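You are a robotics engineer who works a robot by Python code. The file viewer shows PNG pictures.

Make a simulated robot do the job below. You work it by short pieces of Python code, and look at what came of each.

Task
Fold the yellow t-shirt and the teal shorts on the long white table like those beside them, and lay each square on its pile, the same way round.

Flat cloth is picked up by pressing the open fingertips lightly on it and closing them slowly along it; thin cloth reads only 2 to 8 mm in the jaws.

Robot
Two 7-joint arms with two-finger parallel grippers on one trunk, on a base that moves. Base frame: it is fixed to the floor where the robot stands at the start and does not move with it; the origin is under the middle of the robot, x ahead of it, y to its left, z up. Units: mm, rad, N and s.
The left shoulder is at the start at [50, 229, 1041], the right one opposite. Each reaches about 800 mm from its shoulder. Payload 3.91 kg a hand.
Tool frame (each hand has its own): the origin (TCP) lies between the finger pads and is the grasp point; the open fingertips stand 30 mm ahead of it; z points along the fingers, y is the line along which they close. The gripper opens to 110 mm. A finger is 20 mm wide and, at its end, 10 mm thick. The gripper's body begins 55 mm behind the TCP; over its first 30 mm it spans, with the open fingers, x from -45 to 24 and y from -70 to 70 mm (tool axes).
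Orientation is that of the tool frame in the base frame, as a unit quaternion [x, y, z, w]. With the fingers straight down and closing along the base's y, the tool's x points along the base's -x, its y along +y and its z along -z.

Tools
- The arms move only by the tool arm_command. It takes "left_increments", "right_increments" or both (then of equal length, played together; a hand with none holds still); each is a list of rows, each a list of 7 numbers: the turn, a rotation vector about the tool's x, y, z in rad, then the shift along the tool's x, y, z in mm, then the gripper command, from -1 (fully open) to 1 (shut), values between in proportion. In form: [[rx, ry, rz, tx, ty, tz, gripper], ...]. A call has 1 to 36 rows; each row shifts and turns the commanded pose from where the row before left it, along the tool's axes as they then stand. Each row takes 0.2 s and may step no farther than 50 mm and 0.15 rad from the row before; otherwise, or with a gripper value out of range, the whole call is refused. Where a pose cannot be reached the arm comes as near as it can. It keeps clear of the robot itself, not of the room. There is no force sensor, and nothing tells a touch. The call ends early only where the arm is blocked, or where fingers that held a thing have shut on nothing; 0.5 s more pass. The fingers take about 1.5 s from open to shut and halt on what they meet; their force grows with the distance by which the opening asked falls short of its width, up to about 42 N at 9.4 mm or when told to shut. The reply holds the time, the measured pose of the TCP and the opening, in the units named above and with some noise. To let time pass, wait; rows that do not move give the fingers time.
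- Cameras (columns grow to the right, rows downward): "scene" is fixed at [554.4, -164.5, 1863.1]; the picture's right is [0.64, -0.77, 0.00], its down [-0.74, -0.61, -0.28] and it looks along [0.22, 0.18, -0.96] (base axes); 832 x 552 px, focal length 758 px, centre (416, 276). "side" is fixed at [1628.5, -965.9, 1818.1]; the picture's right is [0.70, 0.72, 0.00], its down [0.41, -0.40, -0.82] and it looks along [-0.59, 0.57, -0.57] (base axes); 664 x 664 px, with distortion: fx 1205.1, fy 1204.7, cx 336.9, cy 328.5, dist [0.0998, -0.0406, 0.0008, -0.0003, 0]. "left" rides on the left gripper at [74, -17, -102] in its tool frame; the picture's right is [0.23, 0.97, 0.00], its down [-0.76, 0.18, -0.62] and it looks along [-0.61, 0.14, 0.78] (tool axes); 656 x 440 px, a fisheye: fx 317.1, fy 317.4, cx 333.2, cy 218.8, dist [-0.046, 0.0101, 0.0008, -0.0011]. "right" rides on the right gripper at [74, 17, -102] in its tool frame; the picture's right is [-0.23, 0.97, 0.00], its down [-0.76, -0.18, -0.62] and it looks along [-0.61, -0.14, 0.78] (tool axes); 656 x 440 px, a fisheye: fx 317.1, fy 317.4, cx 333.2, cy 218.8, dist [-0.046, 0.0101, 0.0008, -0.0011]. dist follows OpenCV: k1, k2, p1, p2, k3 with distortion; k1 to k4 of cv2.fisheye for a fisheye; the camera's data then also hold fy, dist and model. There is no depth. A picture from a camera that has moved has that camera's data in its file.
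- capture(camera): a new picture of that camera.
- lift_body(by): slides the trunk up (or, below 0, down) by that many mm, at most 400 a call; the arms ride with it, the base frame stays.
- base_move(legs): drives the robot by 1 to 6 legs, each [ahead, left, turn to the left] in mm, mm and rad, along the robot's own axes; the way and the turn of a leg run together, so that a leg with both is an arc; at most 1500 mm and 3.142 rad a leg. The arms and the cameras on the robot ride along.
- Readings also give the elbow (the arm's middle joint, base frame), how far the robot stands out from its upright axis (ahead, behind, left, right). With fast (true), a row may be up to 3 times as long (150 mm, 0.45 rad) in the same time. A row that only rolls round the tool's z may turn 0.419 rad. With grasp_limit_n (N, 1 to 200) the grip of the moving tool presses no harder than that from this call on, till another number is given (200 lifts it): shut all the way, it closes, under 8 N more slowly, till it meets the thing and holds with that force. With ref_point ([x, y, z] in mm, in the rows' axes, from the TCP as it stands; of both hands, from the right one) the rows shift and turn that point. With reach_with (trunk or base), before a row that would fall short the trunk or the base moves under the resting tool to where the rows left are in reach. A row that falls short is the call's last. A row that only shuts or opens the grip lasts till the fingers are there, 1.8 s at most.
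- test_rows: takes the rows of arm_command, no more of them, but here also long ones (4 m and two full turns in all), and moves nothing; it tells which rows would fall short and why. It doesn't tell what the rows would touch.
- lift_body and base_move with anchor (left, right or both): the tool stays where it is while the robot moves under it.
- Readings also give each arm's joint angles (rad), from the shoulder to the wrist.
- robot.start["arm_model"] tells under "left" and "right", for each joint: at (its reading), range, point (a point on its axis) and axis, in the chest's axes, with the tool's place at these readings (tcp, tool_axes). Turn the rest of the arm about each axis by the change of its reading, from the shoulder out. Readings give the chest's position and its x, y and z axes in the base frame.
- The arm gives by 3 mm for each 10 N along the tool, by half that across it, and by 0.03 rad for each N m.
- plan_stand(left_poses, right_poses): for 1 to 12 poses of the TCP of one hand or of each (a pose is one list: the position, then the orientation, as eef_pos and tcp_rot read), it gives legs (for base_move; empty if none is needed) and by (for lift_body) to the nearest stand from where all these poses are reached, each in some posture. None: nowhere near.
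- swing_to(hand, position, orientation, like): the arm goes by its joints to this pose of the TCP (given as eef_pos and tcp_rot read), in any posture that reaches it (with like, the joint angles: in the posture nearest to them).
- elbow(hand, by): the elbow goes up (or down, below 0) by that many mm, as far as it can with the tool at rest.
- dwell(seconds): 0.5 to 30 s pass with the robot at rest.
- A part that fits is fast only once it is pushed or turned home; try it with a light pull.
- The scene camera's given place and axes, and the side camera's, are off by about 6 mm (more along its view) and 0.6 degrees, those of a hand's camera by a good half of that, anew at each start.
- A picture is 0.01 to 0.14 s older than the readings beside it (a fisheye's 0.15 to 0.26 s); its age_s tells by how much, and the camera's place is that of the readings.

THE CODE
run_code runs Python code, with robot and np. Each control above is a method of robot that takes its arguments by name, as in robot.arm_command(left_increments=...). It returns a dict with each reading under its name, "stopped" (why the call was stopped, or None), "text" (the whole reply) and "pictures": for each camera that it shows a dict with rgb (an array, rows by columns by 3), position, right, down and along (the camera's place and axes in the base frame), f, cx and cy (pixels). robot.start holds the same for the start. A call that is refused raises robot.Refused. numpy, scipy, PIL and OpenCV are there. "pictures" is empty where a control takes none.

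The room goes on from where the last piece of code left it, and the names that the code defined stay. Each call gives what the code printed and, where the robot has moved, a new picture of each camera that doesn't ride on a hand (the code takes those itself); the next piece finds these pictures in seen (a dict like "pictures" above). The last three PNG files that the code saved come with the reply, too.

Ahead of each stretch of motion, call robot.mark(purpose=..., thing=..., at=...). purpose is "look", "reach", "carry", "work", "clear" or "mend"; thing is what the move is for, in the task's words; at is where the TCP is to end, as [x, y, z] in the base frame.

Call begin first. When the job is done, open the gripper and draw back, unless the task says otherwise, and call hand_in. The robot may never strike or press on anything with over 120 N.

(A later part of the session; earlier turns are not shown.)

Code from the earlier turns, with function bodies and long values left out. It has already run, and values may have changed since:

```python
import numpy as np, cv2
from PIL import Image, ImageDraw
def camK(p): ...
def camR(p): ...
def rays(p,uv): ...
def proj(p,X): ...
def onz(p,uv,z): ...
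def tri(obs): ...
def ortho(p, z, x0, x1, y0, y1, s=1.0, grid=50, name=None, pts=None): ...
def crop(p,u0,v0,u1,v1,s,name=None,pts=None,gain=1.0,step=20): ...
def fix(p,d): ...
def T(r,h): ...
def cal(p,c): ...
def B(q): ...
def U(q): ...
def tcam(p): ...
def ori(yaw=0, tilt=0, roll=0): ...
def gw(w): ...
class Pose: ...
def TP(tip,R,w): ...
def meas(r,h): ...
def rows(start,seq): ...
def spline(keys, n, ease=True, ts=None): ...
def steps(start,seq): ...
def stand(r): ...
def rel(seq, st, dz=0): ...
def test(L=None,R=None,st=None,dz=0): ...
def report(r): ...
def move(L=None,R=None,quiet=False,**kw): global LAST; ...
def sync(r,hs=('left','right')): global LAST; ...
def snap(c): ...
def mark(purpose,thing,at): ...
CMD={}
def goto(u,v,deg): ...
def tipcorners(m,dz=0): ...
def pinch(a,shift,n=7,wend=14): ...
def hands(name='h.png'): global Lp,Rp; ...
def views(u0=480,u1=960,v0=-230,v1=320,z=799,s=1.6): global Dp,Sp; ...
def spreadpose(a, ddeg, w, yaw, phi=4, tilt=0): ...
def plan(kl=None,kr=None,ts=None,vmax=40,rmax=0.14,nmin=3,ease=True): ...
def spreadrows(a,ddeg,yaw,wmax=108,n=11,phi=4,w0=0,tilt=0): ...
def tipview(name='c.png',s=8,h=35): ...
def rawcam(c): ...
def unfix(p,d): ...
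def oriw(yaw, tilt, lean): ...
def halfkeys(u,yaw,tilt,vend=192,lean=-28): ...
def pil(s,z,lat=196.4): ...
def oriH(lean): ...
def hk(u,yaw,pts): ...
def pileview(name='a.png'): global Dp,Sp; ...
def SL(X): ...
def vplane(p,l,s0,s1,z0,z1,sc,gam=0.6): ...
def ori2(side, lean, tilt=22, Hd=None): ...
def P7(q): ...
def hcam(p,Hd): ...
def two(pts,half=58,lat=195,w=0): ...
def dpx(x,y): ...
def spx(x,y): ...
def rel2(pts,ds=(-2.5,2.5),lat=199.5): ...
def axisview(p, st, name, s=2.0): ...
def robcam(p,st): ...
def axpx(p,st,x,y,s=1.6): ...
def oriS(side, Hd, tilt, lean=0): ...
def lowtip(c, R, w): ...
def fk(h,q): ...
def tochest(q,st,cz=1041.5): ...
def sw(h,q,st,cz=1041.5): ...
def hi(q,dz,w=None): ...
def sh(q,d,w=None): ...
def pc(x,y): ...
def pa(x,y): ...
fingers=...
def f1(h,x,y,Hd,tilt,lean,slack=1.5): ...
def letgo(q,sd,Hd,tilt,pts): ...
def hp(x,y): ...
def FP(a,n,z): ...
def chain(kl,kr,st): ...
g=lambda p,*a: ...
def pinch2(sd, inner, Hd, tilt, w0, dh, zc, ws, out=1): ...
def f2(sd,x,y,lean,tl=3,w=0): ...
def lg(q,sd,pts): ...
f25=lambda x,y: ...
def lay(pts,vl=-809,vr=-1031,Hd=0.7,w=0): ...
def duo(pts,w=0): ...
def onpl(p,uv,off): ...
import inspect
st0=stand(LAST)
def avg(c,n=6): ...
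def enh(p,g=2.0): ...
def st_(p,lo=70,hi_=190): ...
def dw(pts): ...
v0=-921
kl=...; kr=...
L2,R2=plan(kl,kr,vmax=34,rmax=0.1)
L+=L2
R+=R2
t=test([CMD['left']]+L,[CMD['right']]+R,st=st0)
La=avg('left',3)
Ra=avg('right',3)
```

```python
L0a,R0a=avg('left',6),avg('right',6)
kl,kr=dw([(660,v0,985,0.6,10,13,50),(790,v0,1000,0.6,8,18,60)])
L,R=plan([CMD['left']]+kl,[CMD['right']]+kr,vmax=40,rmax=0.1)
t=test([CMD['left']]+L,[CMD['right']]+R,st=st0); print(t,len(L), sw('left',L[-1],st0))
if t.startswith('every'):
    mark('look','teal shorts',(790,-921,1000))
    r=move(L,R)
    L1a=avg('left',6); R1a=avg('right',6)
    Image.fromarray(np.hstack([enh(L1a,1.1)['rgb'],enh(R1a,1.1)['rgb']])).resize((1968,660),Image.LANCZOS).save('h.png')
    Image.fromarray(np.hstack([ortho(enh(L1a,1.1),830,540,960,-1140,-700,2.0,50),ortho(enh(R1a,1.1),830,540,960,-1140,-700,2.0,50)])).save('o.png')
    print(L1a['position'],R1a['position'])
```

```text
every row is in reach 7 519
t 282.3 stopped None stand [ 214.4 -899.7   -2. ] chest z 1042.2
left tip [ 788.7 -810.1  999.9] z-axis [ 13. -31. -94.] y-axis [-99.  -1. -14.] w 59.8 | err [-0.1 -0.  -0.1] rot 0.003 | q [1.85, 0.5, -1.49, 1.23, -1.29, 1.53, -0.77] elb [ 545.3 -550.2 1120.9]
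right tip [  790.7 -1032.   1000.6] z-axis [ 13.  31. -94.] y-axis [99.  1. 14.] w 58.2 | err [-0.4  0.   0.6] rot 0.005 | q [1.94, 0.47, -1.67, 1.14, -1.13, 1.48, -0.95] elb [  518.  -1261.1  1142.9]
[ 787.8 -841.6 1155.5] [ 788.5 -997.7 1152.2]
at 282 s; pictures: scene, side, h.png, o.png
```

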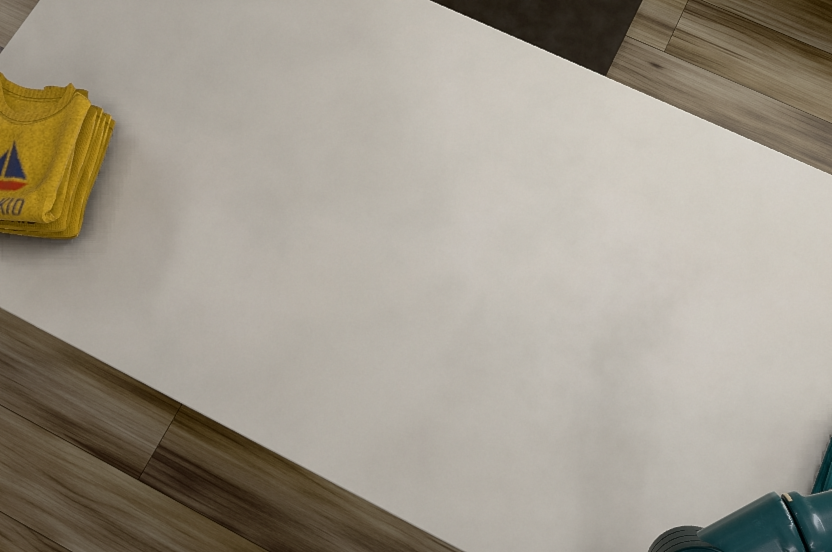

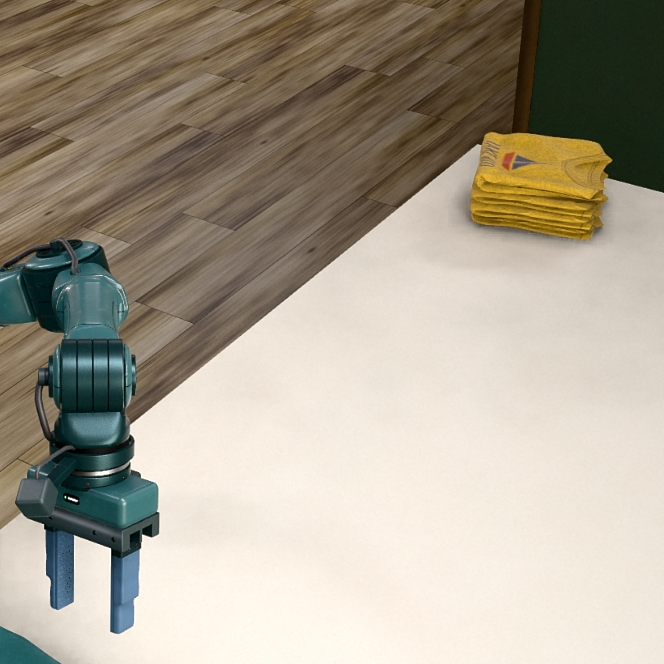

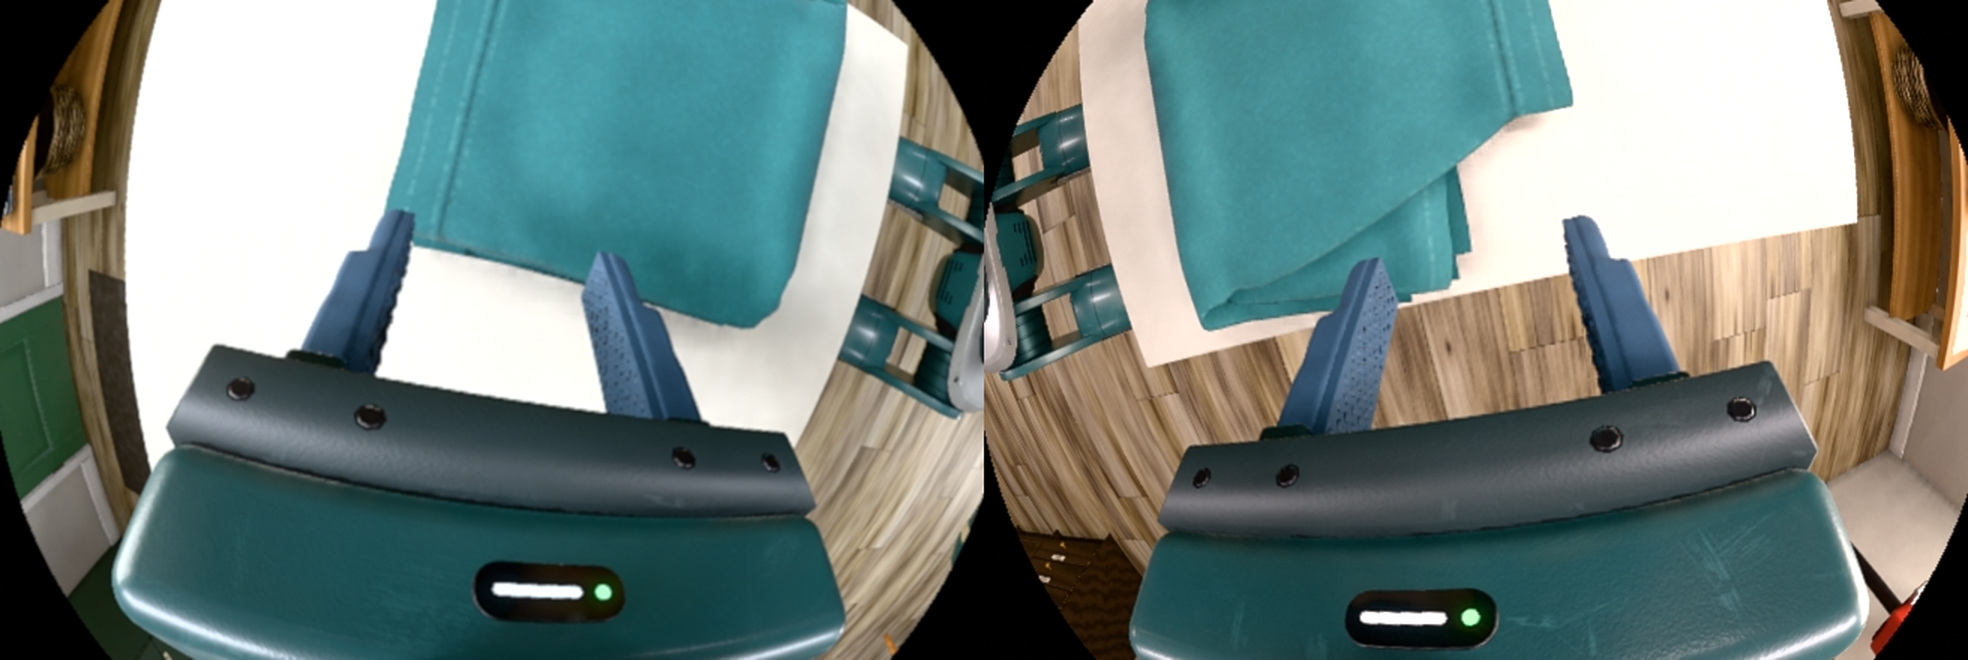

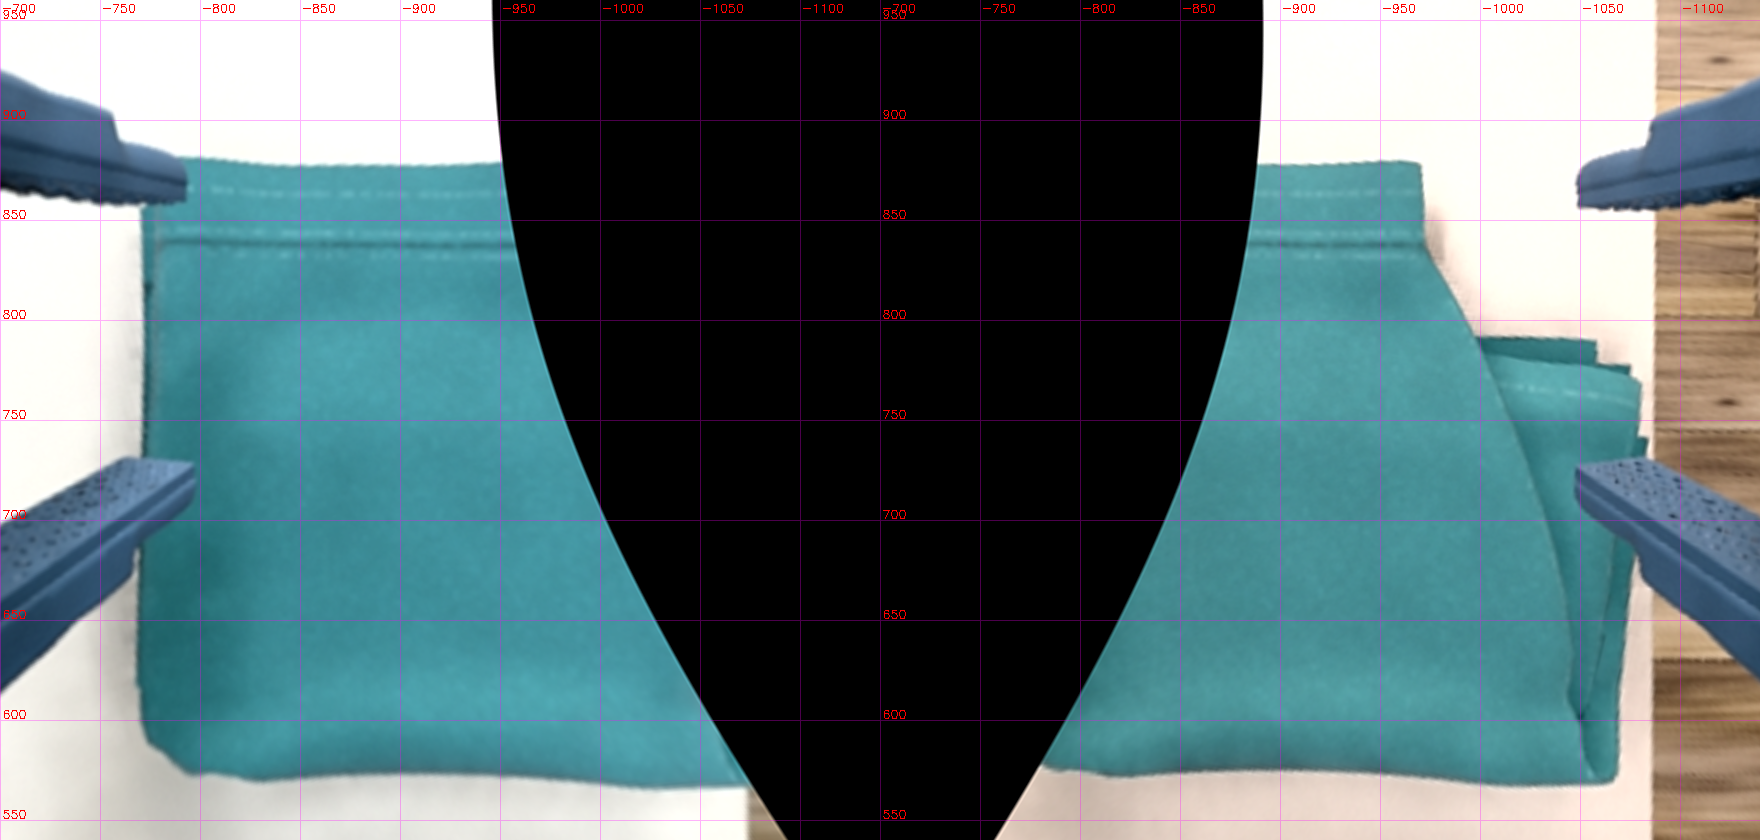

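```python
Image.fromarray(np.hstack([crop(enh(R0a,1.2),180,0,580,240,2.4,step=20),crop(enh(R1a,1.2),80,30,480,270,2.4,step=20)])).save('h.png')
Image.fromarray(np.hstack([ortho(enh(L0a,1.3),835,550,680,-900,-740,5.0,10),ortho(enh(R0a,1.3),835,550,680,-1100,-940,5.0,10)])).save('o.png')
```

```text
at 282 s; pictures: h.png, o.png
```

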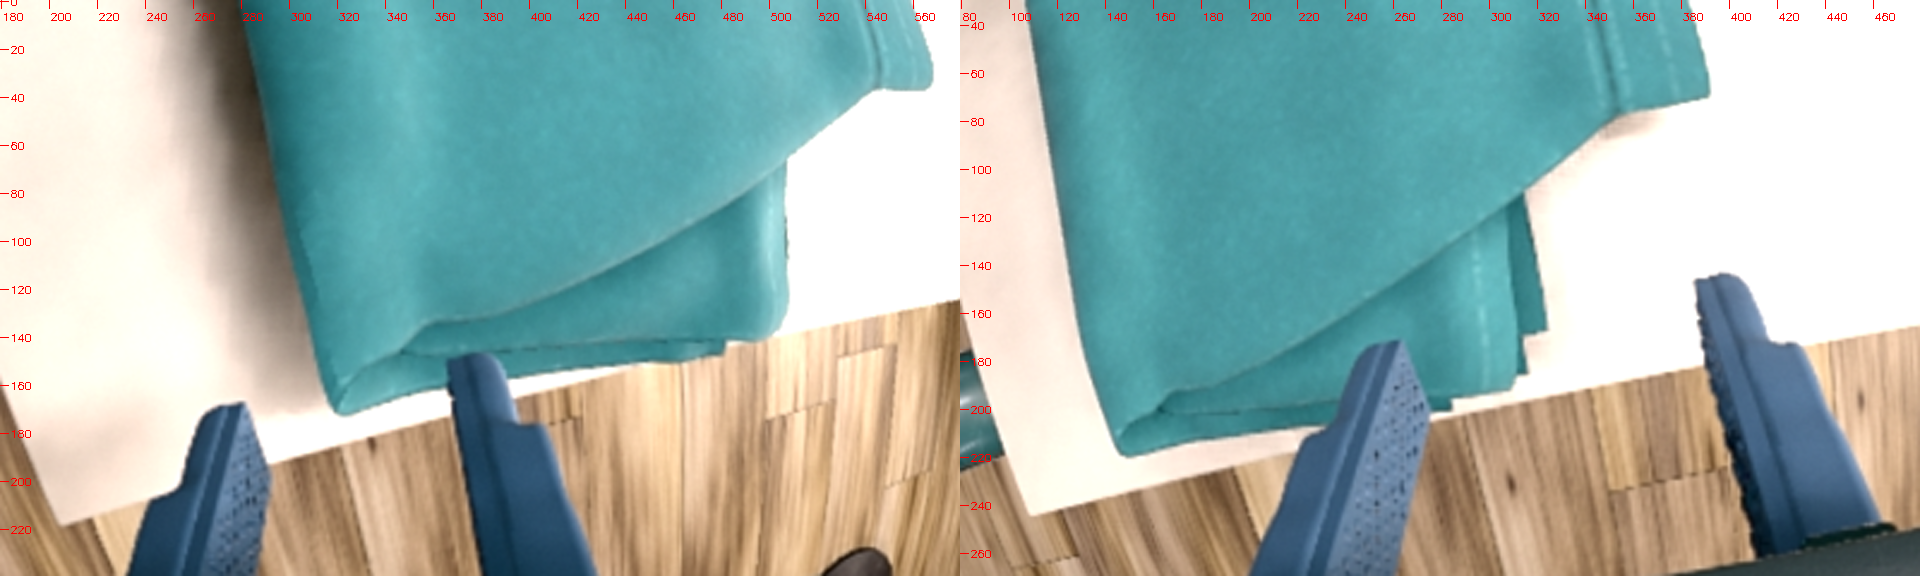

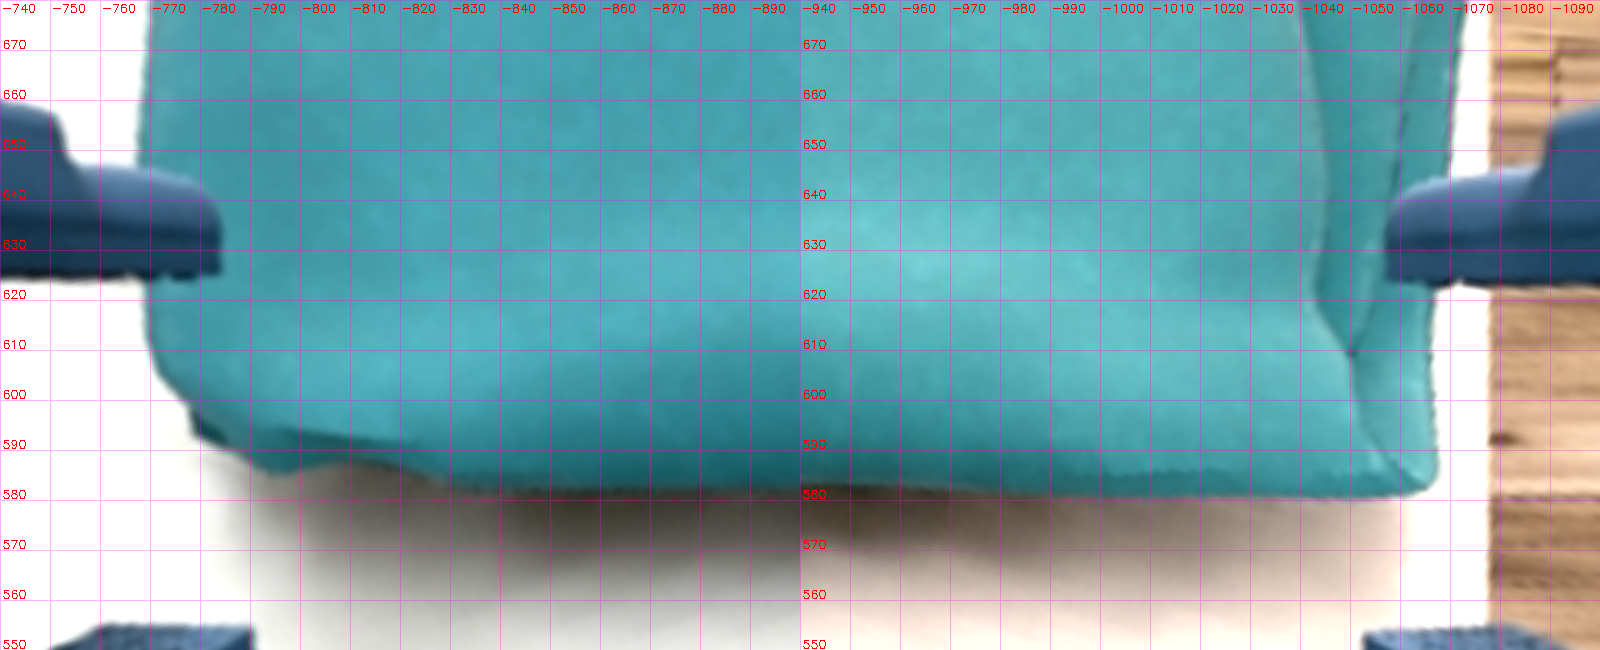

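```python
for nm,a,b in [('table corner',(205,218),(109,244)),('fold R corner',(322,171),(148,219)),('crossing',(347,146),(166,200)),('lower hem corner',(481,147),(284,200)),('upper hem corner',(501,139),(309,191)),('band seam R',(544,37),(352,77)),('band corner R',(567,35),(391,69))]:
    p,e=tri([(R0a,a),(R1a,b)]); print(nm,np.round(p,1),np.round(e,1))
print('pile hem',onz(R1a,(324,166),820),onz(R1a,(316,185),810))
```

```text
table corner [  462.8 -1092.6   797.6] [0.5 0.5]
fold R corner [  583.5 -1062.2   846.7] [0.9 0.9]
crossing [  609.1 -1049.9   835.7] [0. 0.]
lower hem corner [  741.3 -1081.5   833.6] [0.6 0.6]
upper hem corner [  769.  -1078.1   832.7] [0.6 0.6]
band seam R [ 833.7 -972.   844.1] [0.6 0.6]
band corner R [ 872.8 -968.5  847.5] [1.9 1.9]
pile hem [[  789.6 -1058.5   820. ]] [[  776.6 -1079.4   810. ]]
at 282 s; pictures: none, as the robot has not moved
```

```python
UI=621; VL,VR=-811,-1031; TL=3.5
def pk(zc,ws,dh=6): return pinch2(1,(UI,VL),0,TL,48,dh,zc,ws,out=-1), pinch2(-1,(UI,VR),0,TL,48,dh,zc,ws,out=-1)
a,b=pk(833,[48]); print(a[0],b[0]); print(fingers(a[0]))
kl,kr=dw([(690,v0,965,0.3,8,11,54)])
kl+=[hi(a[0],62,48),hi(a[0],36,48)]; kr+=[hi(b[0],62,48),hi(b[0],36,48)]
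L,R=plan([CMD['left']]+kl,[CMD['right']]+kr,vmax=42,rmax=0.1)
for q in L: print(q)
t=test([CMD['left']]+L+a,[CMD['right']]+R+b,st=st0); print(t,len(L))
if t.startswith('every'):
    mark('mend','teal shorts',(597,-921,833))
    r=move(L,R)
    La=avg('left',3); Ra=avg('right',3)
    Image.fromarray(np.hstack([enh(La,1.1)['rgb'],enh(Ra,1.1)['rgb']])).resize((1968,660),Image.LANCZOS).save('h.png')
    Image.fromarray(np.hstack([ortho(enh(La,1.3),840,550,680,-900,-740,5.0,10),ortho(enh(Ra,1.3),840,550,680,-1100,-940,5.0,10)])).save('o.png')
    print(La['position'],Ra['position'])
```

```text
tip [ 597. -811.  833.] z-axis [ 11.  -6. -99.] y-axis [-99.   0. -11.] w 48.0 tip [  597. -1031.   833.] z-axis [ 11.   6. -99.] y-axis [99.  0. 11.] w 48.0
[array([ 573.1, -821. ,  831. ]), array([ 573.2, -801. ,  829.8]), array([ 563.1, -821. ,  830. ]), array([ 563.3, -801. ,  828.8]), array([ 620.8, -821. ,  836.2]), array([ 620.9, -801. ,  835. ]), array([ 630.7, -821. ,  837.2]), array([ 630.9, -801. ,  836. ])]
tip [ 771.8 -810.   996.1] z-axis [ 14. -29. -95.] y-axis [-99.  -1. -14.] w 59.0
tip [ 747.5 -810.   989. ] z-axis [ 14. -26. -96.] y-axis [-99.  -1. -14.] w 57.6
tip [ 718.9 -810.   978.4] z-axis [ 14. -23. -96.] y-axis [-99.  -1. -14.] w 55.9
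tip [ 688.7 -810.   964.7] z-axis [ 14. -19. -97.] y-axis [-99.  -1. -14.] w 54.0
tip [ 653.7 -810.2  947.9] z-axis [ 13. -15. -98.] y-axis [-99.  -0. -13.] w 52.2
tip [ 619.9 -810.6  928.2] z-axis [ 12. -11. -99.] y-axis [-99.  -0. -12.] w 50.4
tip [ 600.1 -810.9  907.2] z-axis [ 11.  -8. -99.] y-axis [-99.  -0. -11.] w 48.8
tip [ 597. -811.  887.] z-axis [ 11.  -6. -99.] y-axis [-99.   0. -11.] w 48.0
tip [ 597. -811.  869.] z-axis [ 11.  -6. -99.] y-axis [-99.   0. -11.] w 48.0
every row is in reach 9
t 284.7 stopped None stand [ 214.4 -899.7   -2. ] chest z 1043.1
left tip [ 596.8 -811.5  869.1] z-axis [ 10.  -6. -99.] y-axis [-99.  -0. -10.] w 46.8 | err [-0.2 -0.5  0.1] rot 0.003 | q [1.8, 0.68, -1.67, 2.13, -1.49, 1.45, -0.1] elb [ 523.6 -502.1 1100.1]
right tip [  595.8 -1031.1   869.5] z-axis [ 10.   6. -99.] y-axis [99.  0. 10.] w 48.4 | err [-1.2 -0.1  0.5] rot 0.003 | q [1.99, 0.71, -1.88, 2.12, -1.4, 1.3, -0.25] elb [  477.  -1325.1  1138.1]
[ 602.2 -880.9 1011.8] [ 600.8 -960.9 1008.7]
at 285 s; pictures: scene, side, h.png, o.png
```

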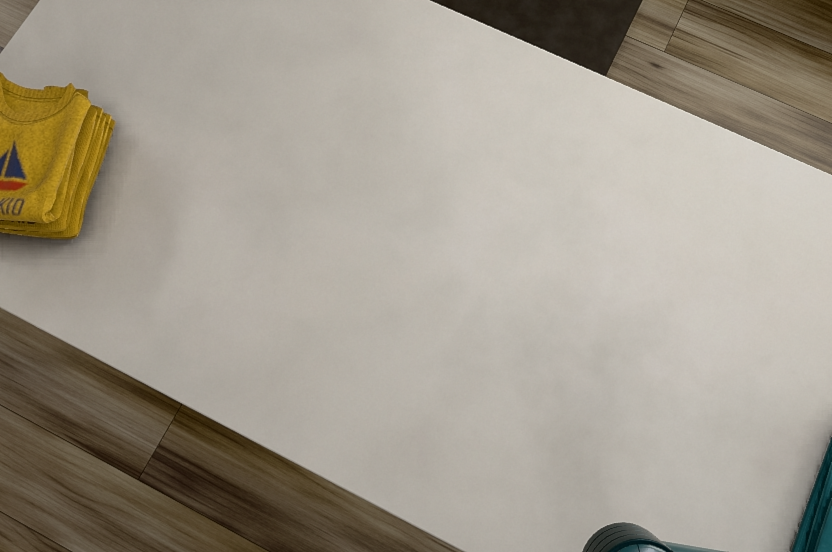

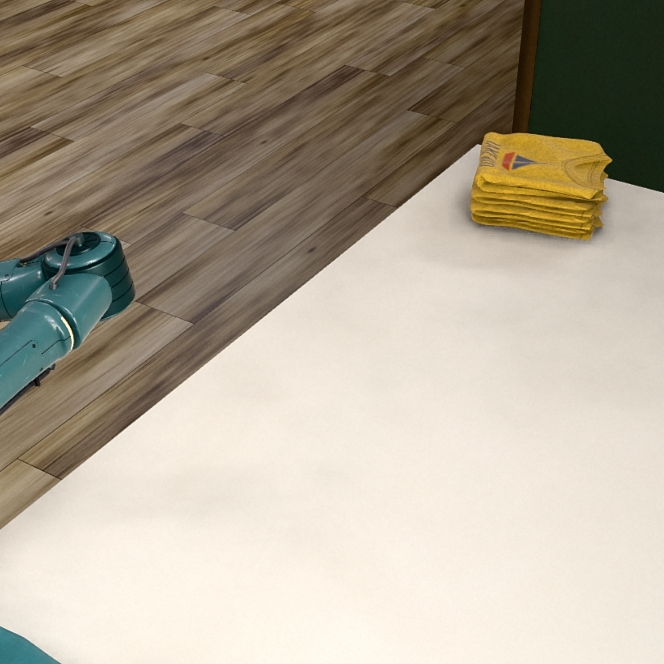

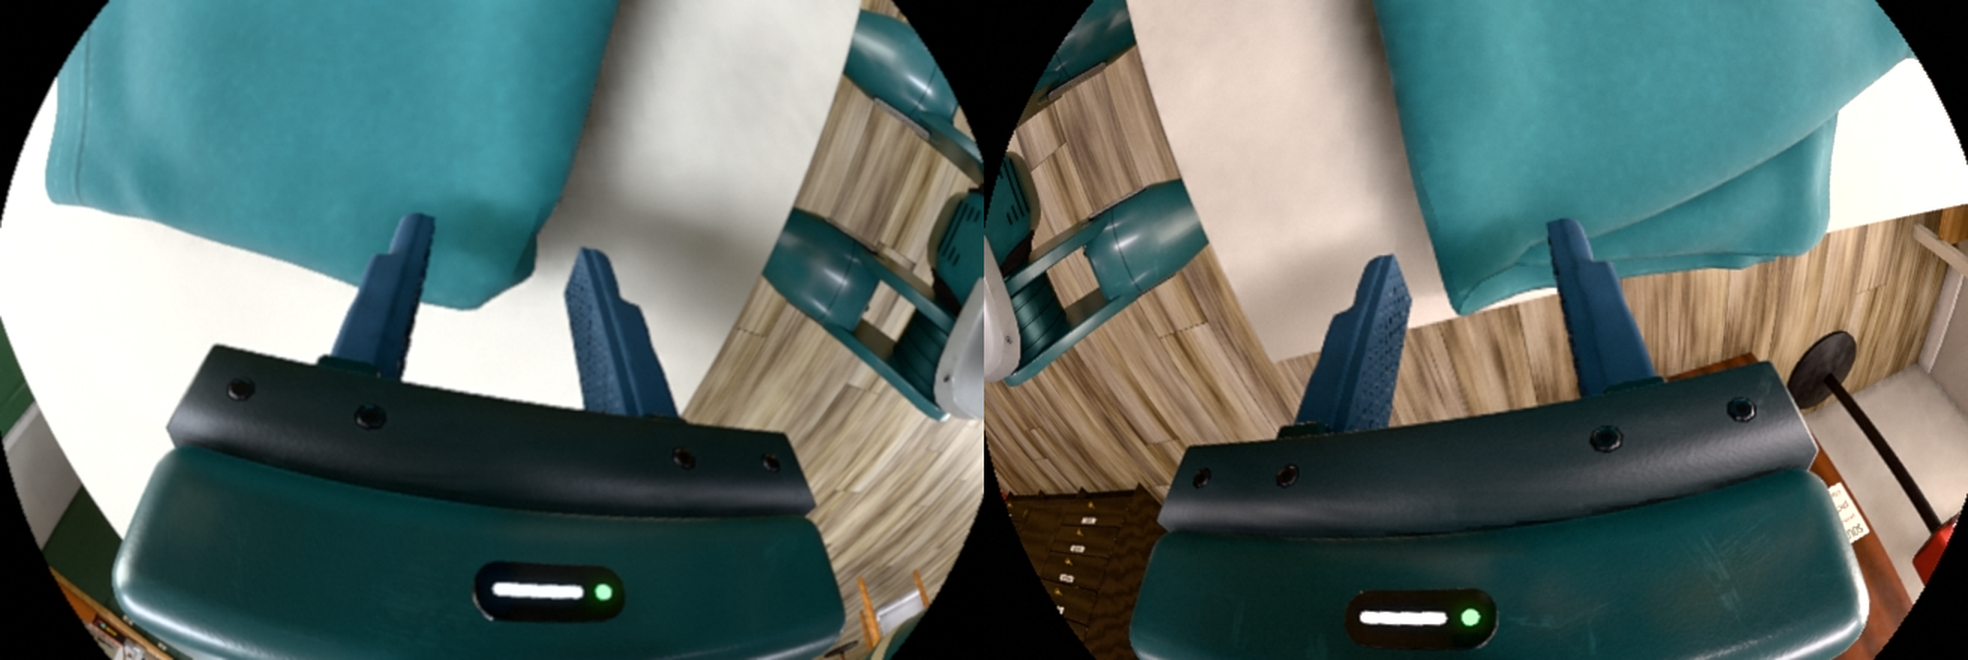

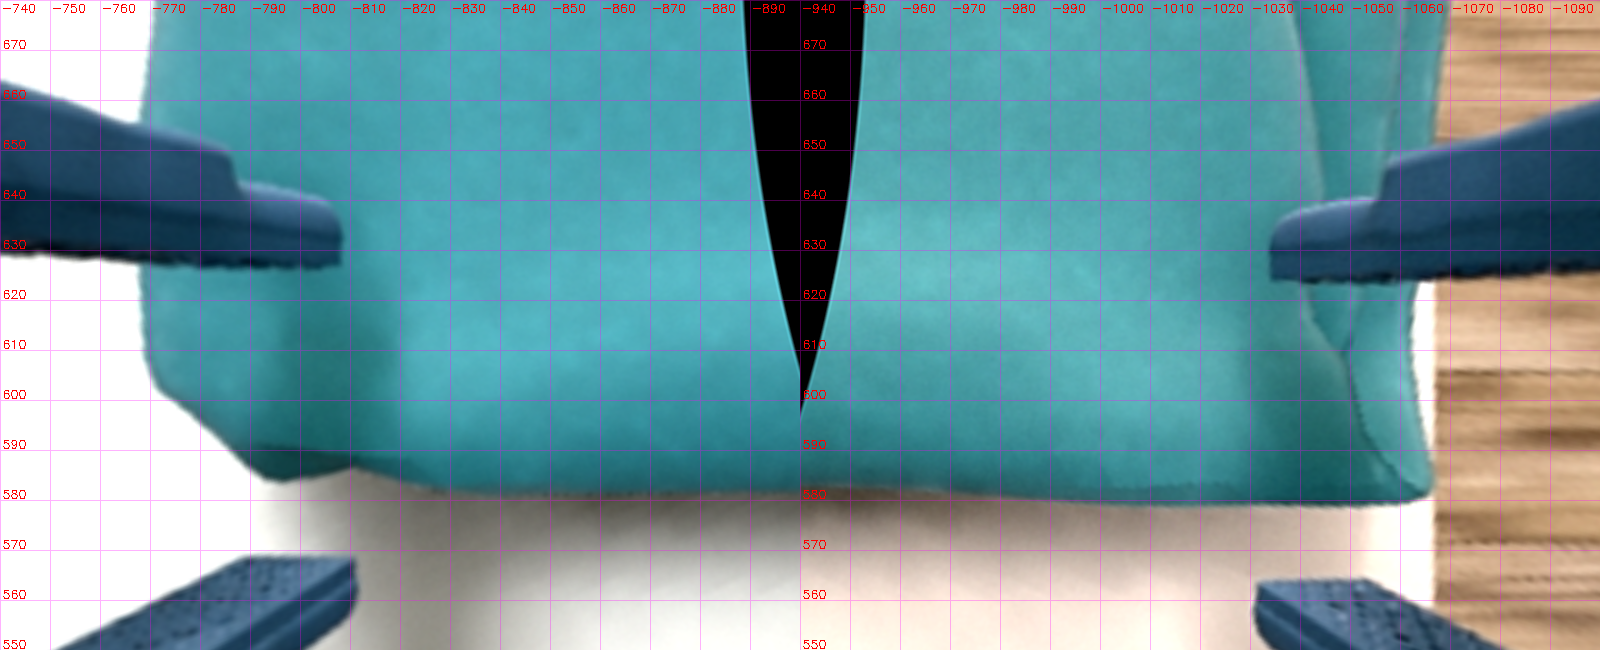

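```python
a,b=pk(830,[48])
L=[hi(a[0],d,48) for d in (24,12,4,0)]; R=[hi(b[0],d,48) for d in (24,12,4,0)]
r=move(L,R)
hands('h.png')
```

```text
t 285.9 stopped None stand [ 214.4 -899.7   -2. ] chest z 1043.4
left tip [ 597.4 -811.4  834.4] z-axis [ 11.  -6. -99.] y-axis [-99.  -0. -12.] w 46.8 | err [ 0.4 -0.4  4.4] rot 0.008 | q [1.73, 0.68, -1.72, 2.14, -1.6, 1.4, -0.08] elb [ 527.4 -502.8 1081.9]
right tip [  596.1 -1030.6   833.6] z-axis [ 11.   6. -99.] y-axis [99.  0. 11.] w 48.4 | err [-0.9  0.4  3.6] rot 0.005 | q [1.91, 0.7, -1.92, 2.13, -1.51, 1.24, -0.21] elb [  485.7 -1323.   1121. ]
at 286 s; pictures: scene, side, h.png
```

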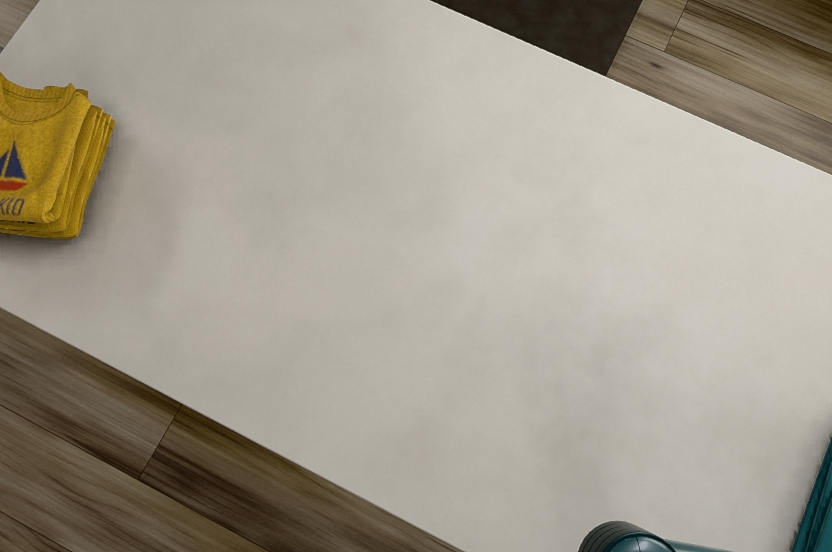

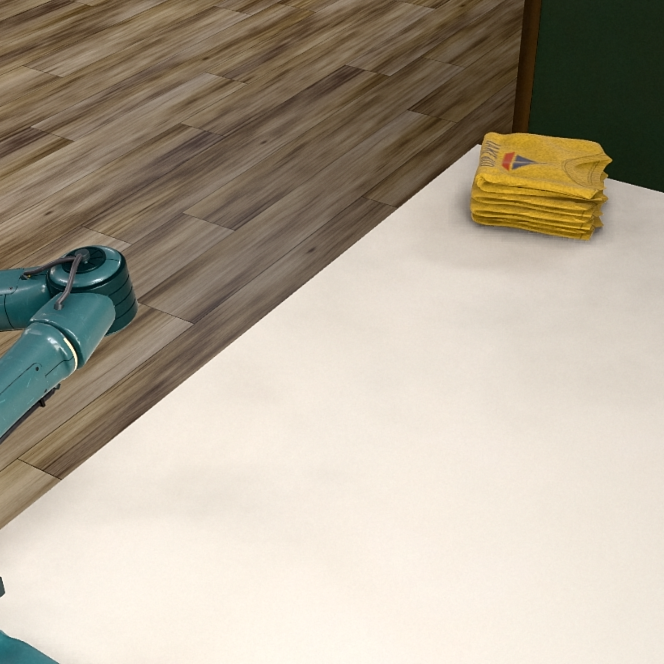

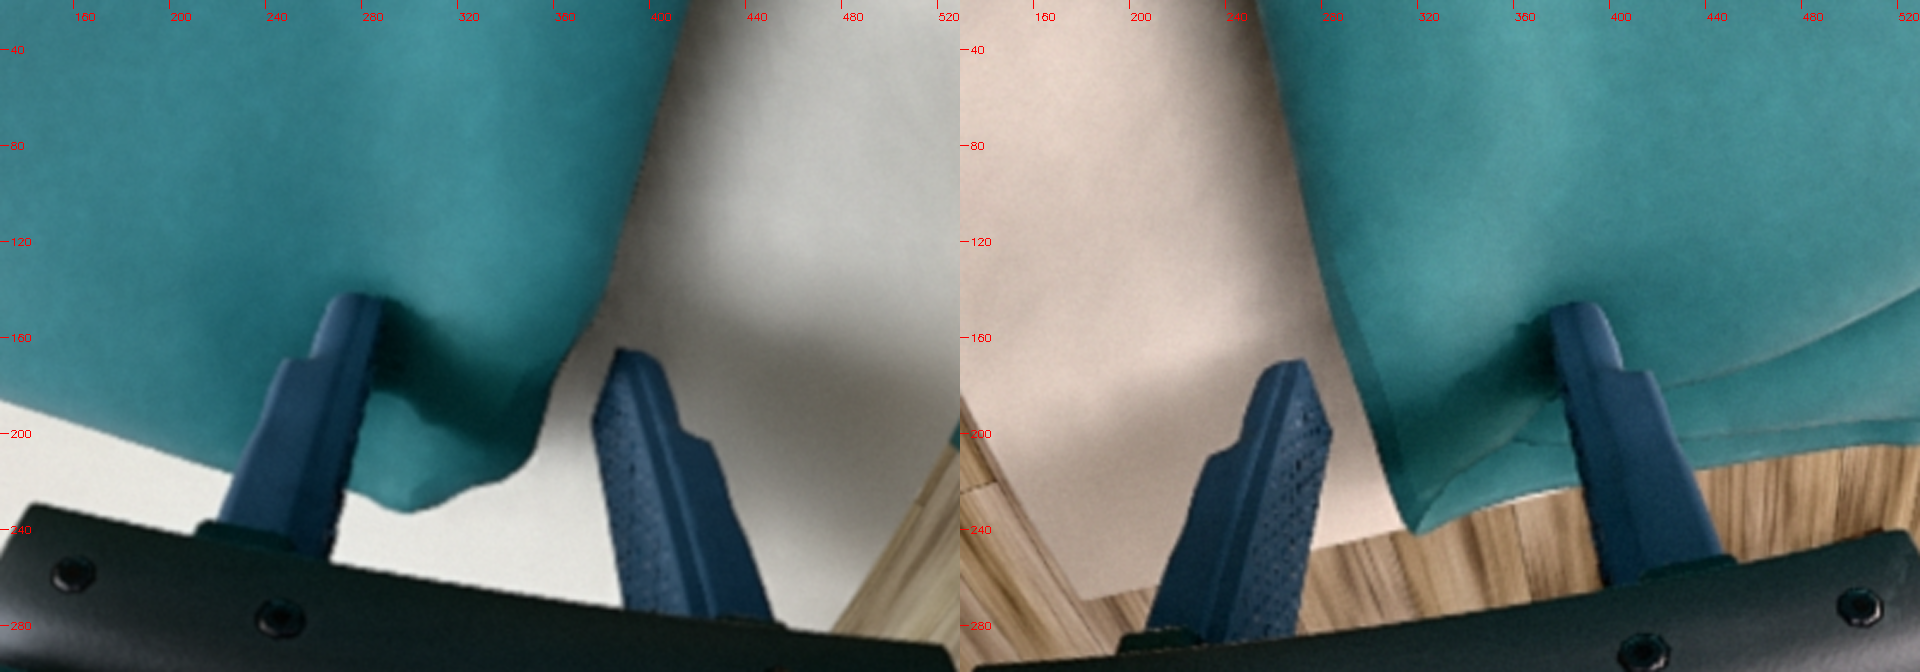

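```python
ws=[44,39,34,29,24,19,14,0,0,0]
a,b=pk(832,ws)
r=move(a,b)
hands('h.png')
```

```text
t 287.9 stopped None stand [ 214.3 -899.7   -2. ] chest z 1043.1
left tip [ 614.5 -812.1  836.5] z-axis [ 14.  -6. -99.] y-axis [-99.  -0. -14.] w 8.3 | err [-2.5 -1.1  4.5] rot 0.002 | q [1.73, 0.67, -1.71, 2.09, -1.61, 1.39, -0.11] elb [ 528.2 -504.1 1082. ]
right tip [  613.5 -1030.4   835.9] z-axis [ 14.   6. -99.] y-axis [99.  0. 14.] w 7.5 | err [-3.5  0.6  3.9] rot 0.004 | q [1.91, 0.69, -1.92, 2.09, -1.53, 1.24, -0.24] elb [  487.5 -1320.5  1120.1]
at 288 s; pictures: scene, side, h.png
```

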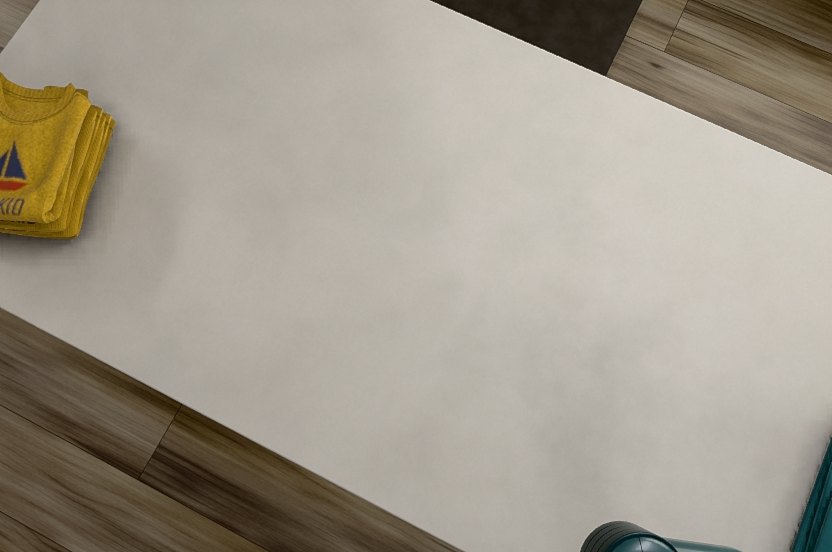

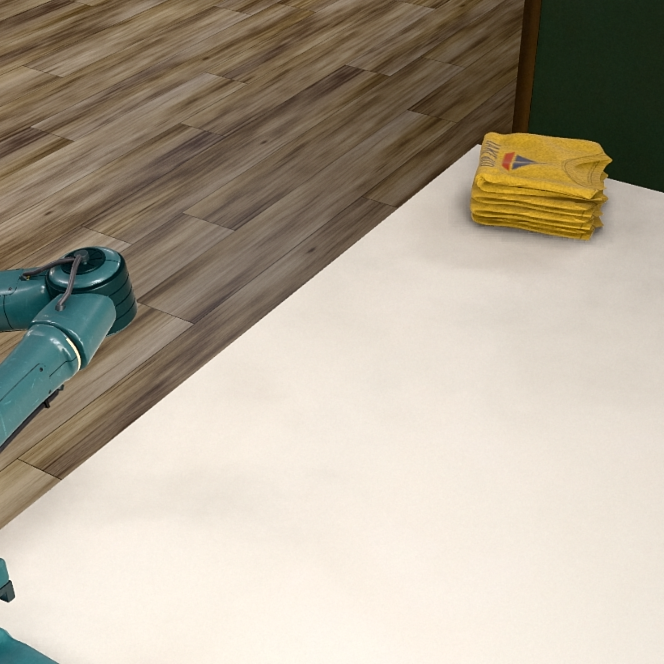

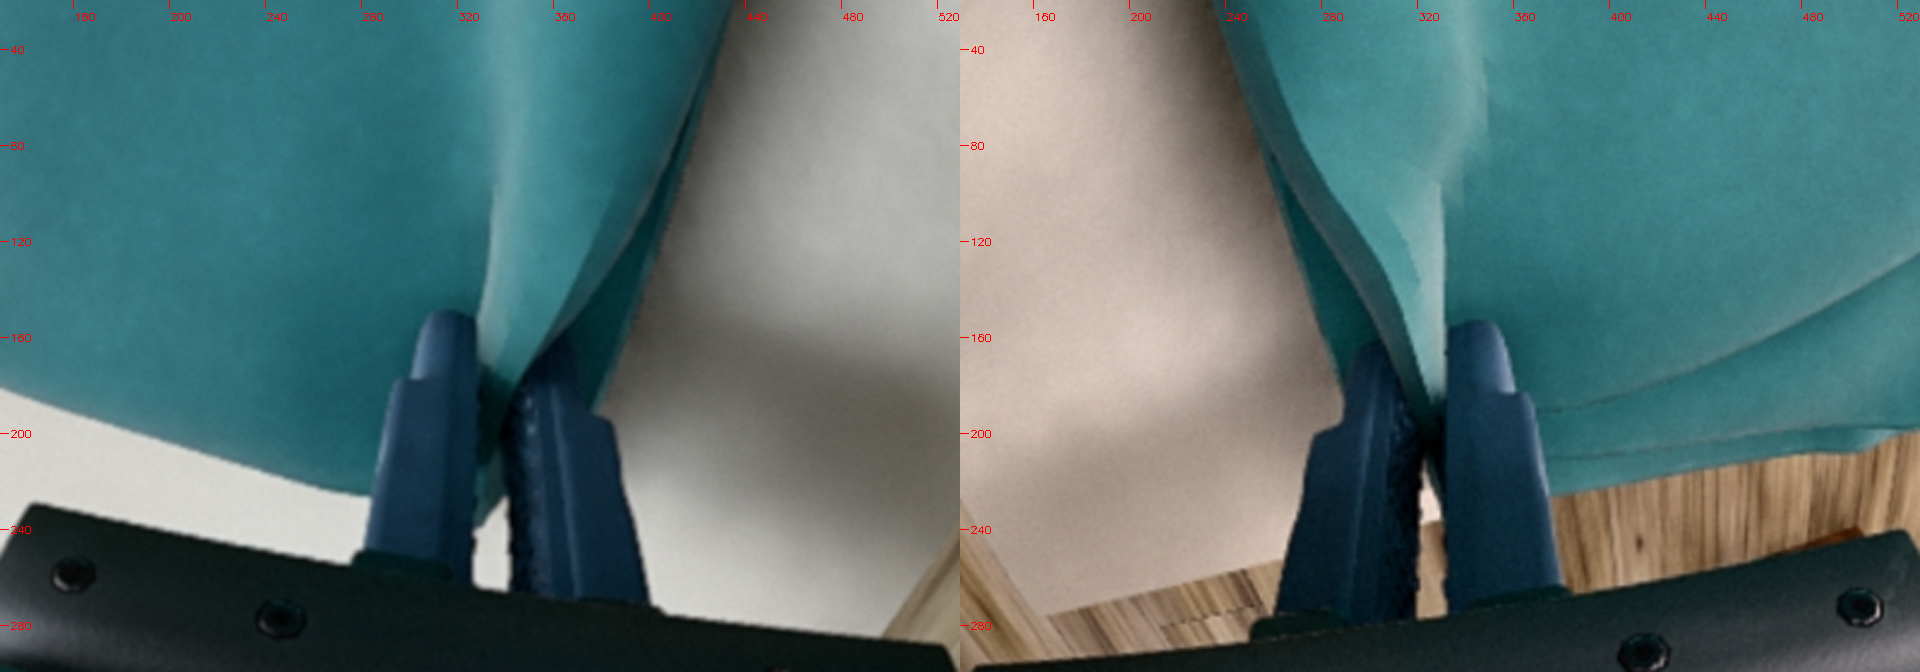

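```python
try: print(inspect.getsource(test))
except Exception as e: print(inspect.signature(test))
for dz in (100,140,180):
  for ln in (45,55,62):
    pts=[(760,v0,1100,0.3,40,8),(880,v0,1100,0.3,52,8),(995,v0,1066,0.3,60,8),(888,v0,981,0.3,58,8),(775,v0,968,0.3,56,8),(690,v0,915,0.3,ln,8),(606,v0,843,0.3,ln,8)]
    kl,kr=duo(pts)
    a,b=plan(kl,kr,vmax=60,rmax=0.2)
    print(dz,ln,round(sw('left',kl[-1],st0,1042+dz)),round(sw('right',kr[2],st0,1042+dz)),test([kl[0]]+a,[kr[0]]+b,st=st0,dz=dz)[:160])
```

```text
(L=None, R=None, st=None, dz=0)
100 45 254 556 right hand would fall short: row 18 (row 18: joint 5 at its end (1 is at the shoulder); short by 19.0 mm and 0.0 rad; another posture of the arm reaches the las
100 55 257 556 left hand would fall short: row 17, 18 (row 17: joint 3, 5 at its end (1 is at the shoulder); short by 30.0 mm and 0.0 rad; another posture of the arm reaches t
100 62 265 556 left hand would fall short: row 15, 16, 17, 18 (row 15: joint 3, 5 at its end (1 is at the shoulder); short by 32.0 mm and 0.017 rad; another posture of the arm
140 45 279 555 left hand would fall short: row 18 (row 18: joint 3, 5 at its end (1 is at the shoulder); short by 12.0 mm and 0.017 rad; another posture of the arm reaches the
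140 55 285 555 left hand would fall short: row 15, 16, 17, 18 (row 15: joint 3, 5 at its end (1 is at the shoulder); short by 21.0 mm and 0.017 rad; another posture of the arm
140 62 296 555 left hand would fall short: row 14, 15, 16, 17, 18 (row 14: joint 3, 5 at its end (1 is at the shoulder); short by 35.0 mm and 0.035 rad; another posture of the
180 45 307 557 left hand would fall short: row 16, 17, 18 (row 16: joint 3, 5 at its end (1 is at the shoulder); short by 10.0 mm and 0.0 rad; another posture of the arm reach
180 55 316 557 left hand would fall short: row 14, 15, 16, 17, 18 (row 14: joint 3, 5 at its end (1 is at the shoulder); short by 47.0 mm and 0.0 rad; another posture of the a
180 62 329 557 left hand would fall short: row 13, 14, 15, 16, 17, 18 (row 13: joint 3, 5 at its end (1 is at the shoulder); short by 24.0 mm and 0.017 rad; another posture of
at 288 s; pictures: scene, side
```

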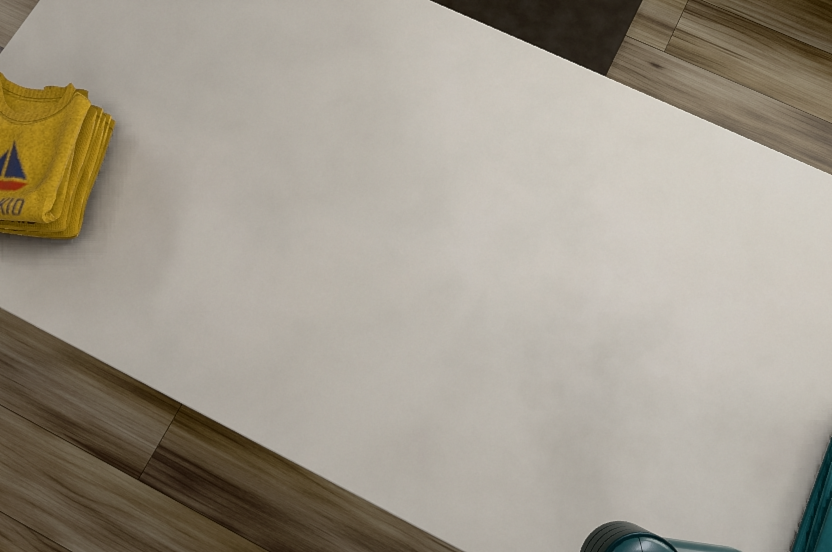

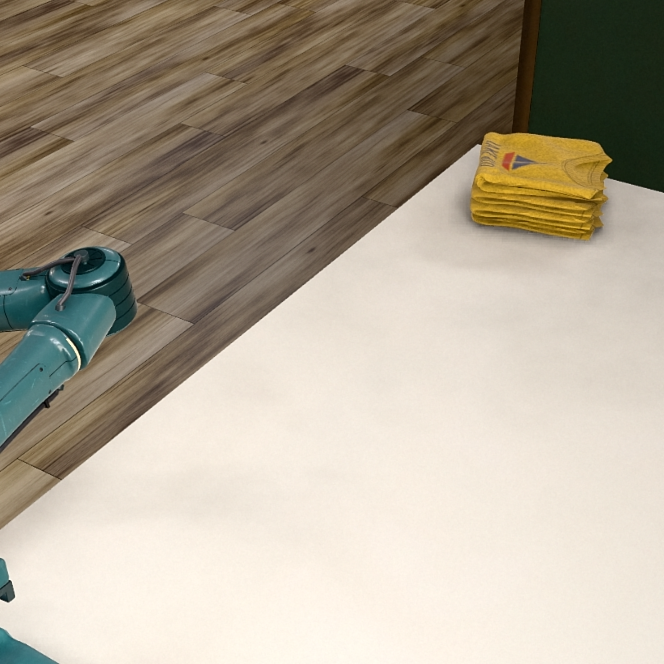

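```python
for back in (100,150):
  st1=st0.copy(); st1[0]-=back
  for ln in (50,58,64):
    pts=[(780,v0,970,0.3,55,8),(690,v0,918,0.3,ln,8),(606,v0,843,0.3,ln,8),(575,v0,856,0.3,ln,8)]
    kl,kr=duo(pts)
    a,b=plan(kl,kr,vmax=50,rmax=0.2)
    print(back,ln,round(sw('left',kl[-2],st1)),round(sw('right',kr[0],st1)),test([kl[0]]+a,[kr[0]]+b,st=st1)[:200])
for ln in (30,34,38):
    pts=[(780,v0,970,0.3,50,8),(690,v0,918,0.3,42,8),(606,v0,843,0.3,ln,8)]
    kl,kr=duo(pts); a,b=plan(kl,kr,vmax=50,rmax=0.2)
    print(0,ln,round(sw('left',kl[-1],st0)),test([kl[0]]+a,[kr[0]]+b,st=st0)[:200])
```

```text
100 50 293 454 every row is in reach
100 58 283 454 every row is in reach
100 64 280 454 right hand would fall short: row 6, 7, 8 (row 6: joint 5 at its end (1 is at the shoulder); short by 39.0 mm and 0.0 rad; another posture of the arm reaches the last pose; with reach_with the robot lo
150 50 339 503 every row is in reach
150 58 328 503 every row is in reach
150 64 324 503 right hand would fall short: row 6, 7, 8 (row 6: joint 5 at its end (1 is at the shoulder); short by 24.0 mm and 0.0 rad; another posture of the arm reaches the last pose; with reach_with the robot lo
0 30 249 every row is in reach
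0 34 238 every row is in reach
0 38 228 every row is in reach
at 288 s; pictures: scene, side
```

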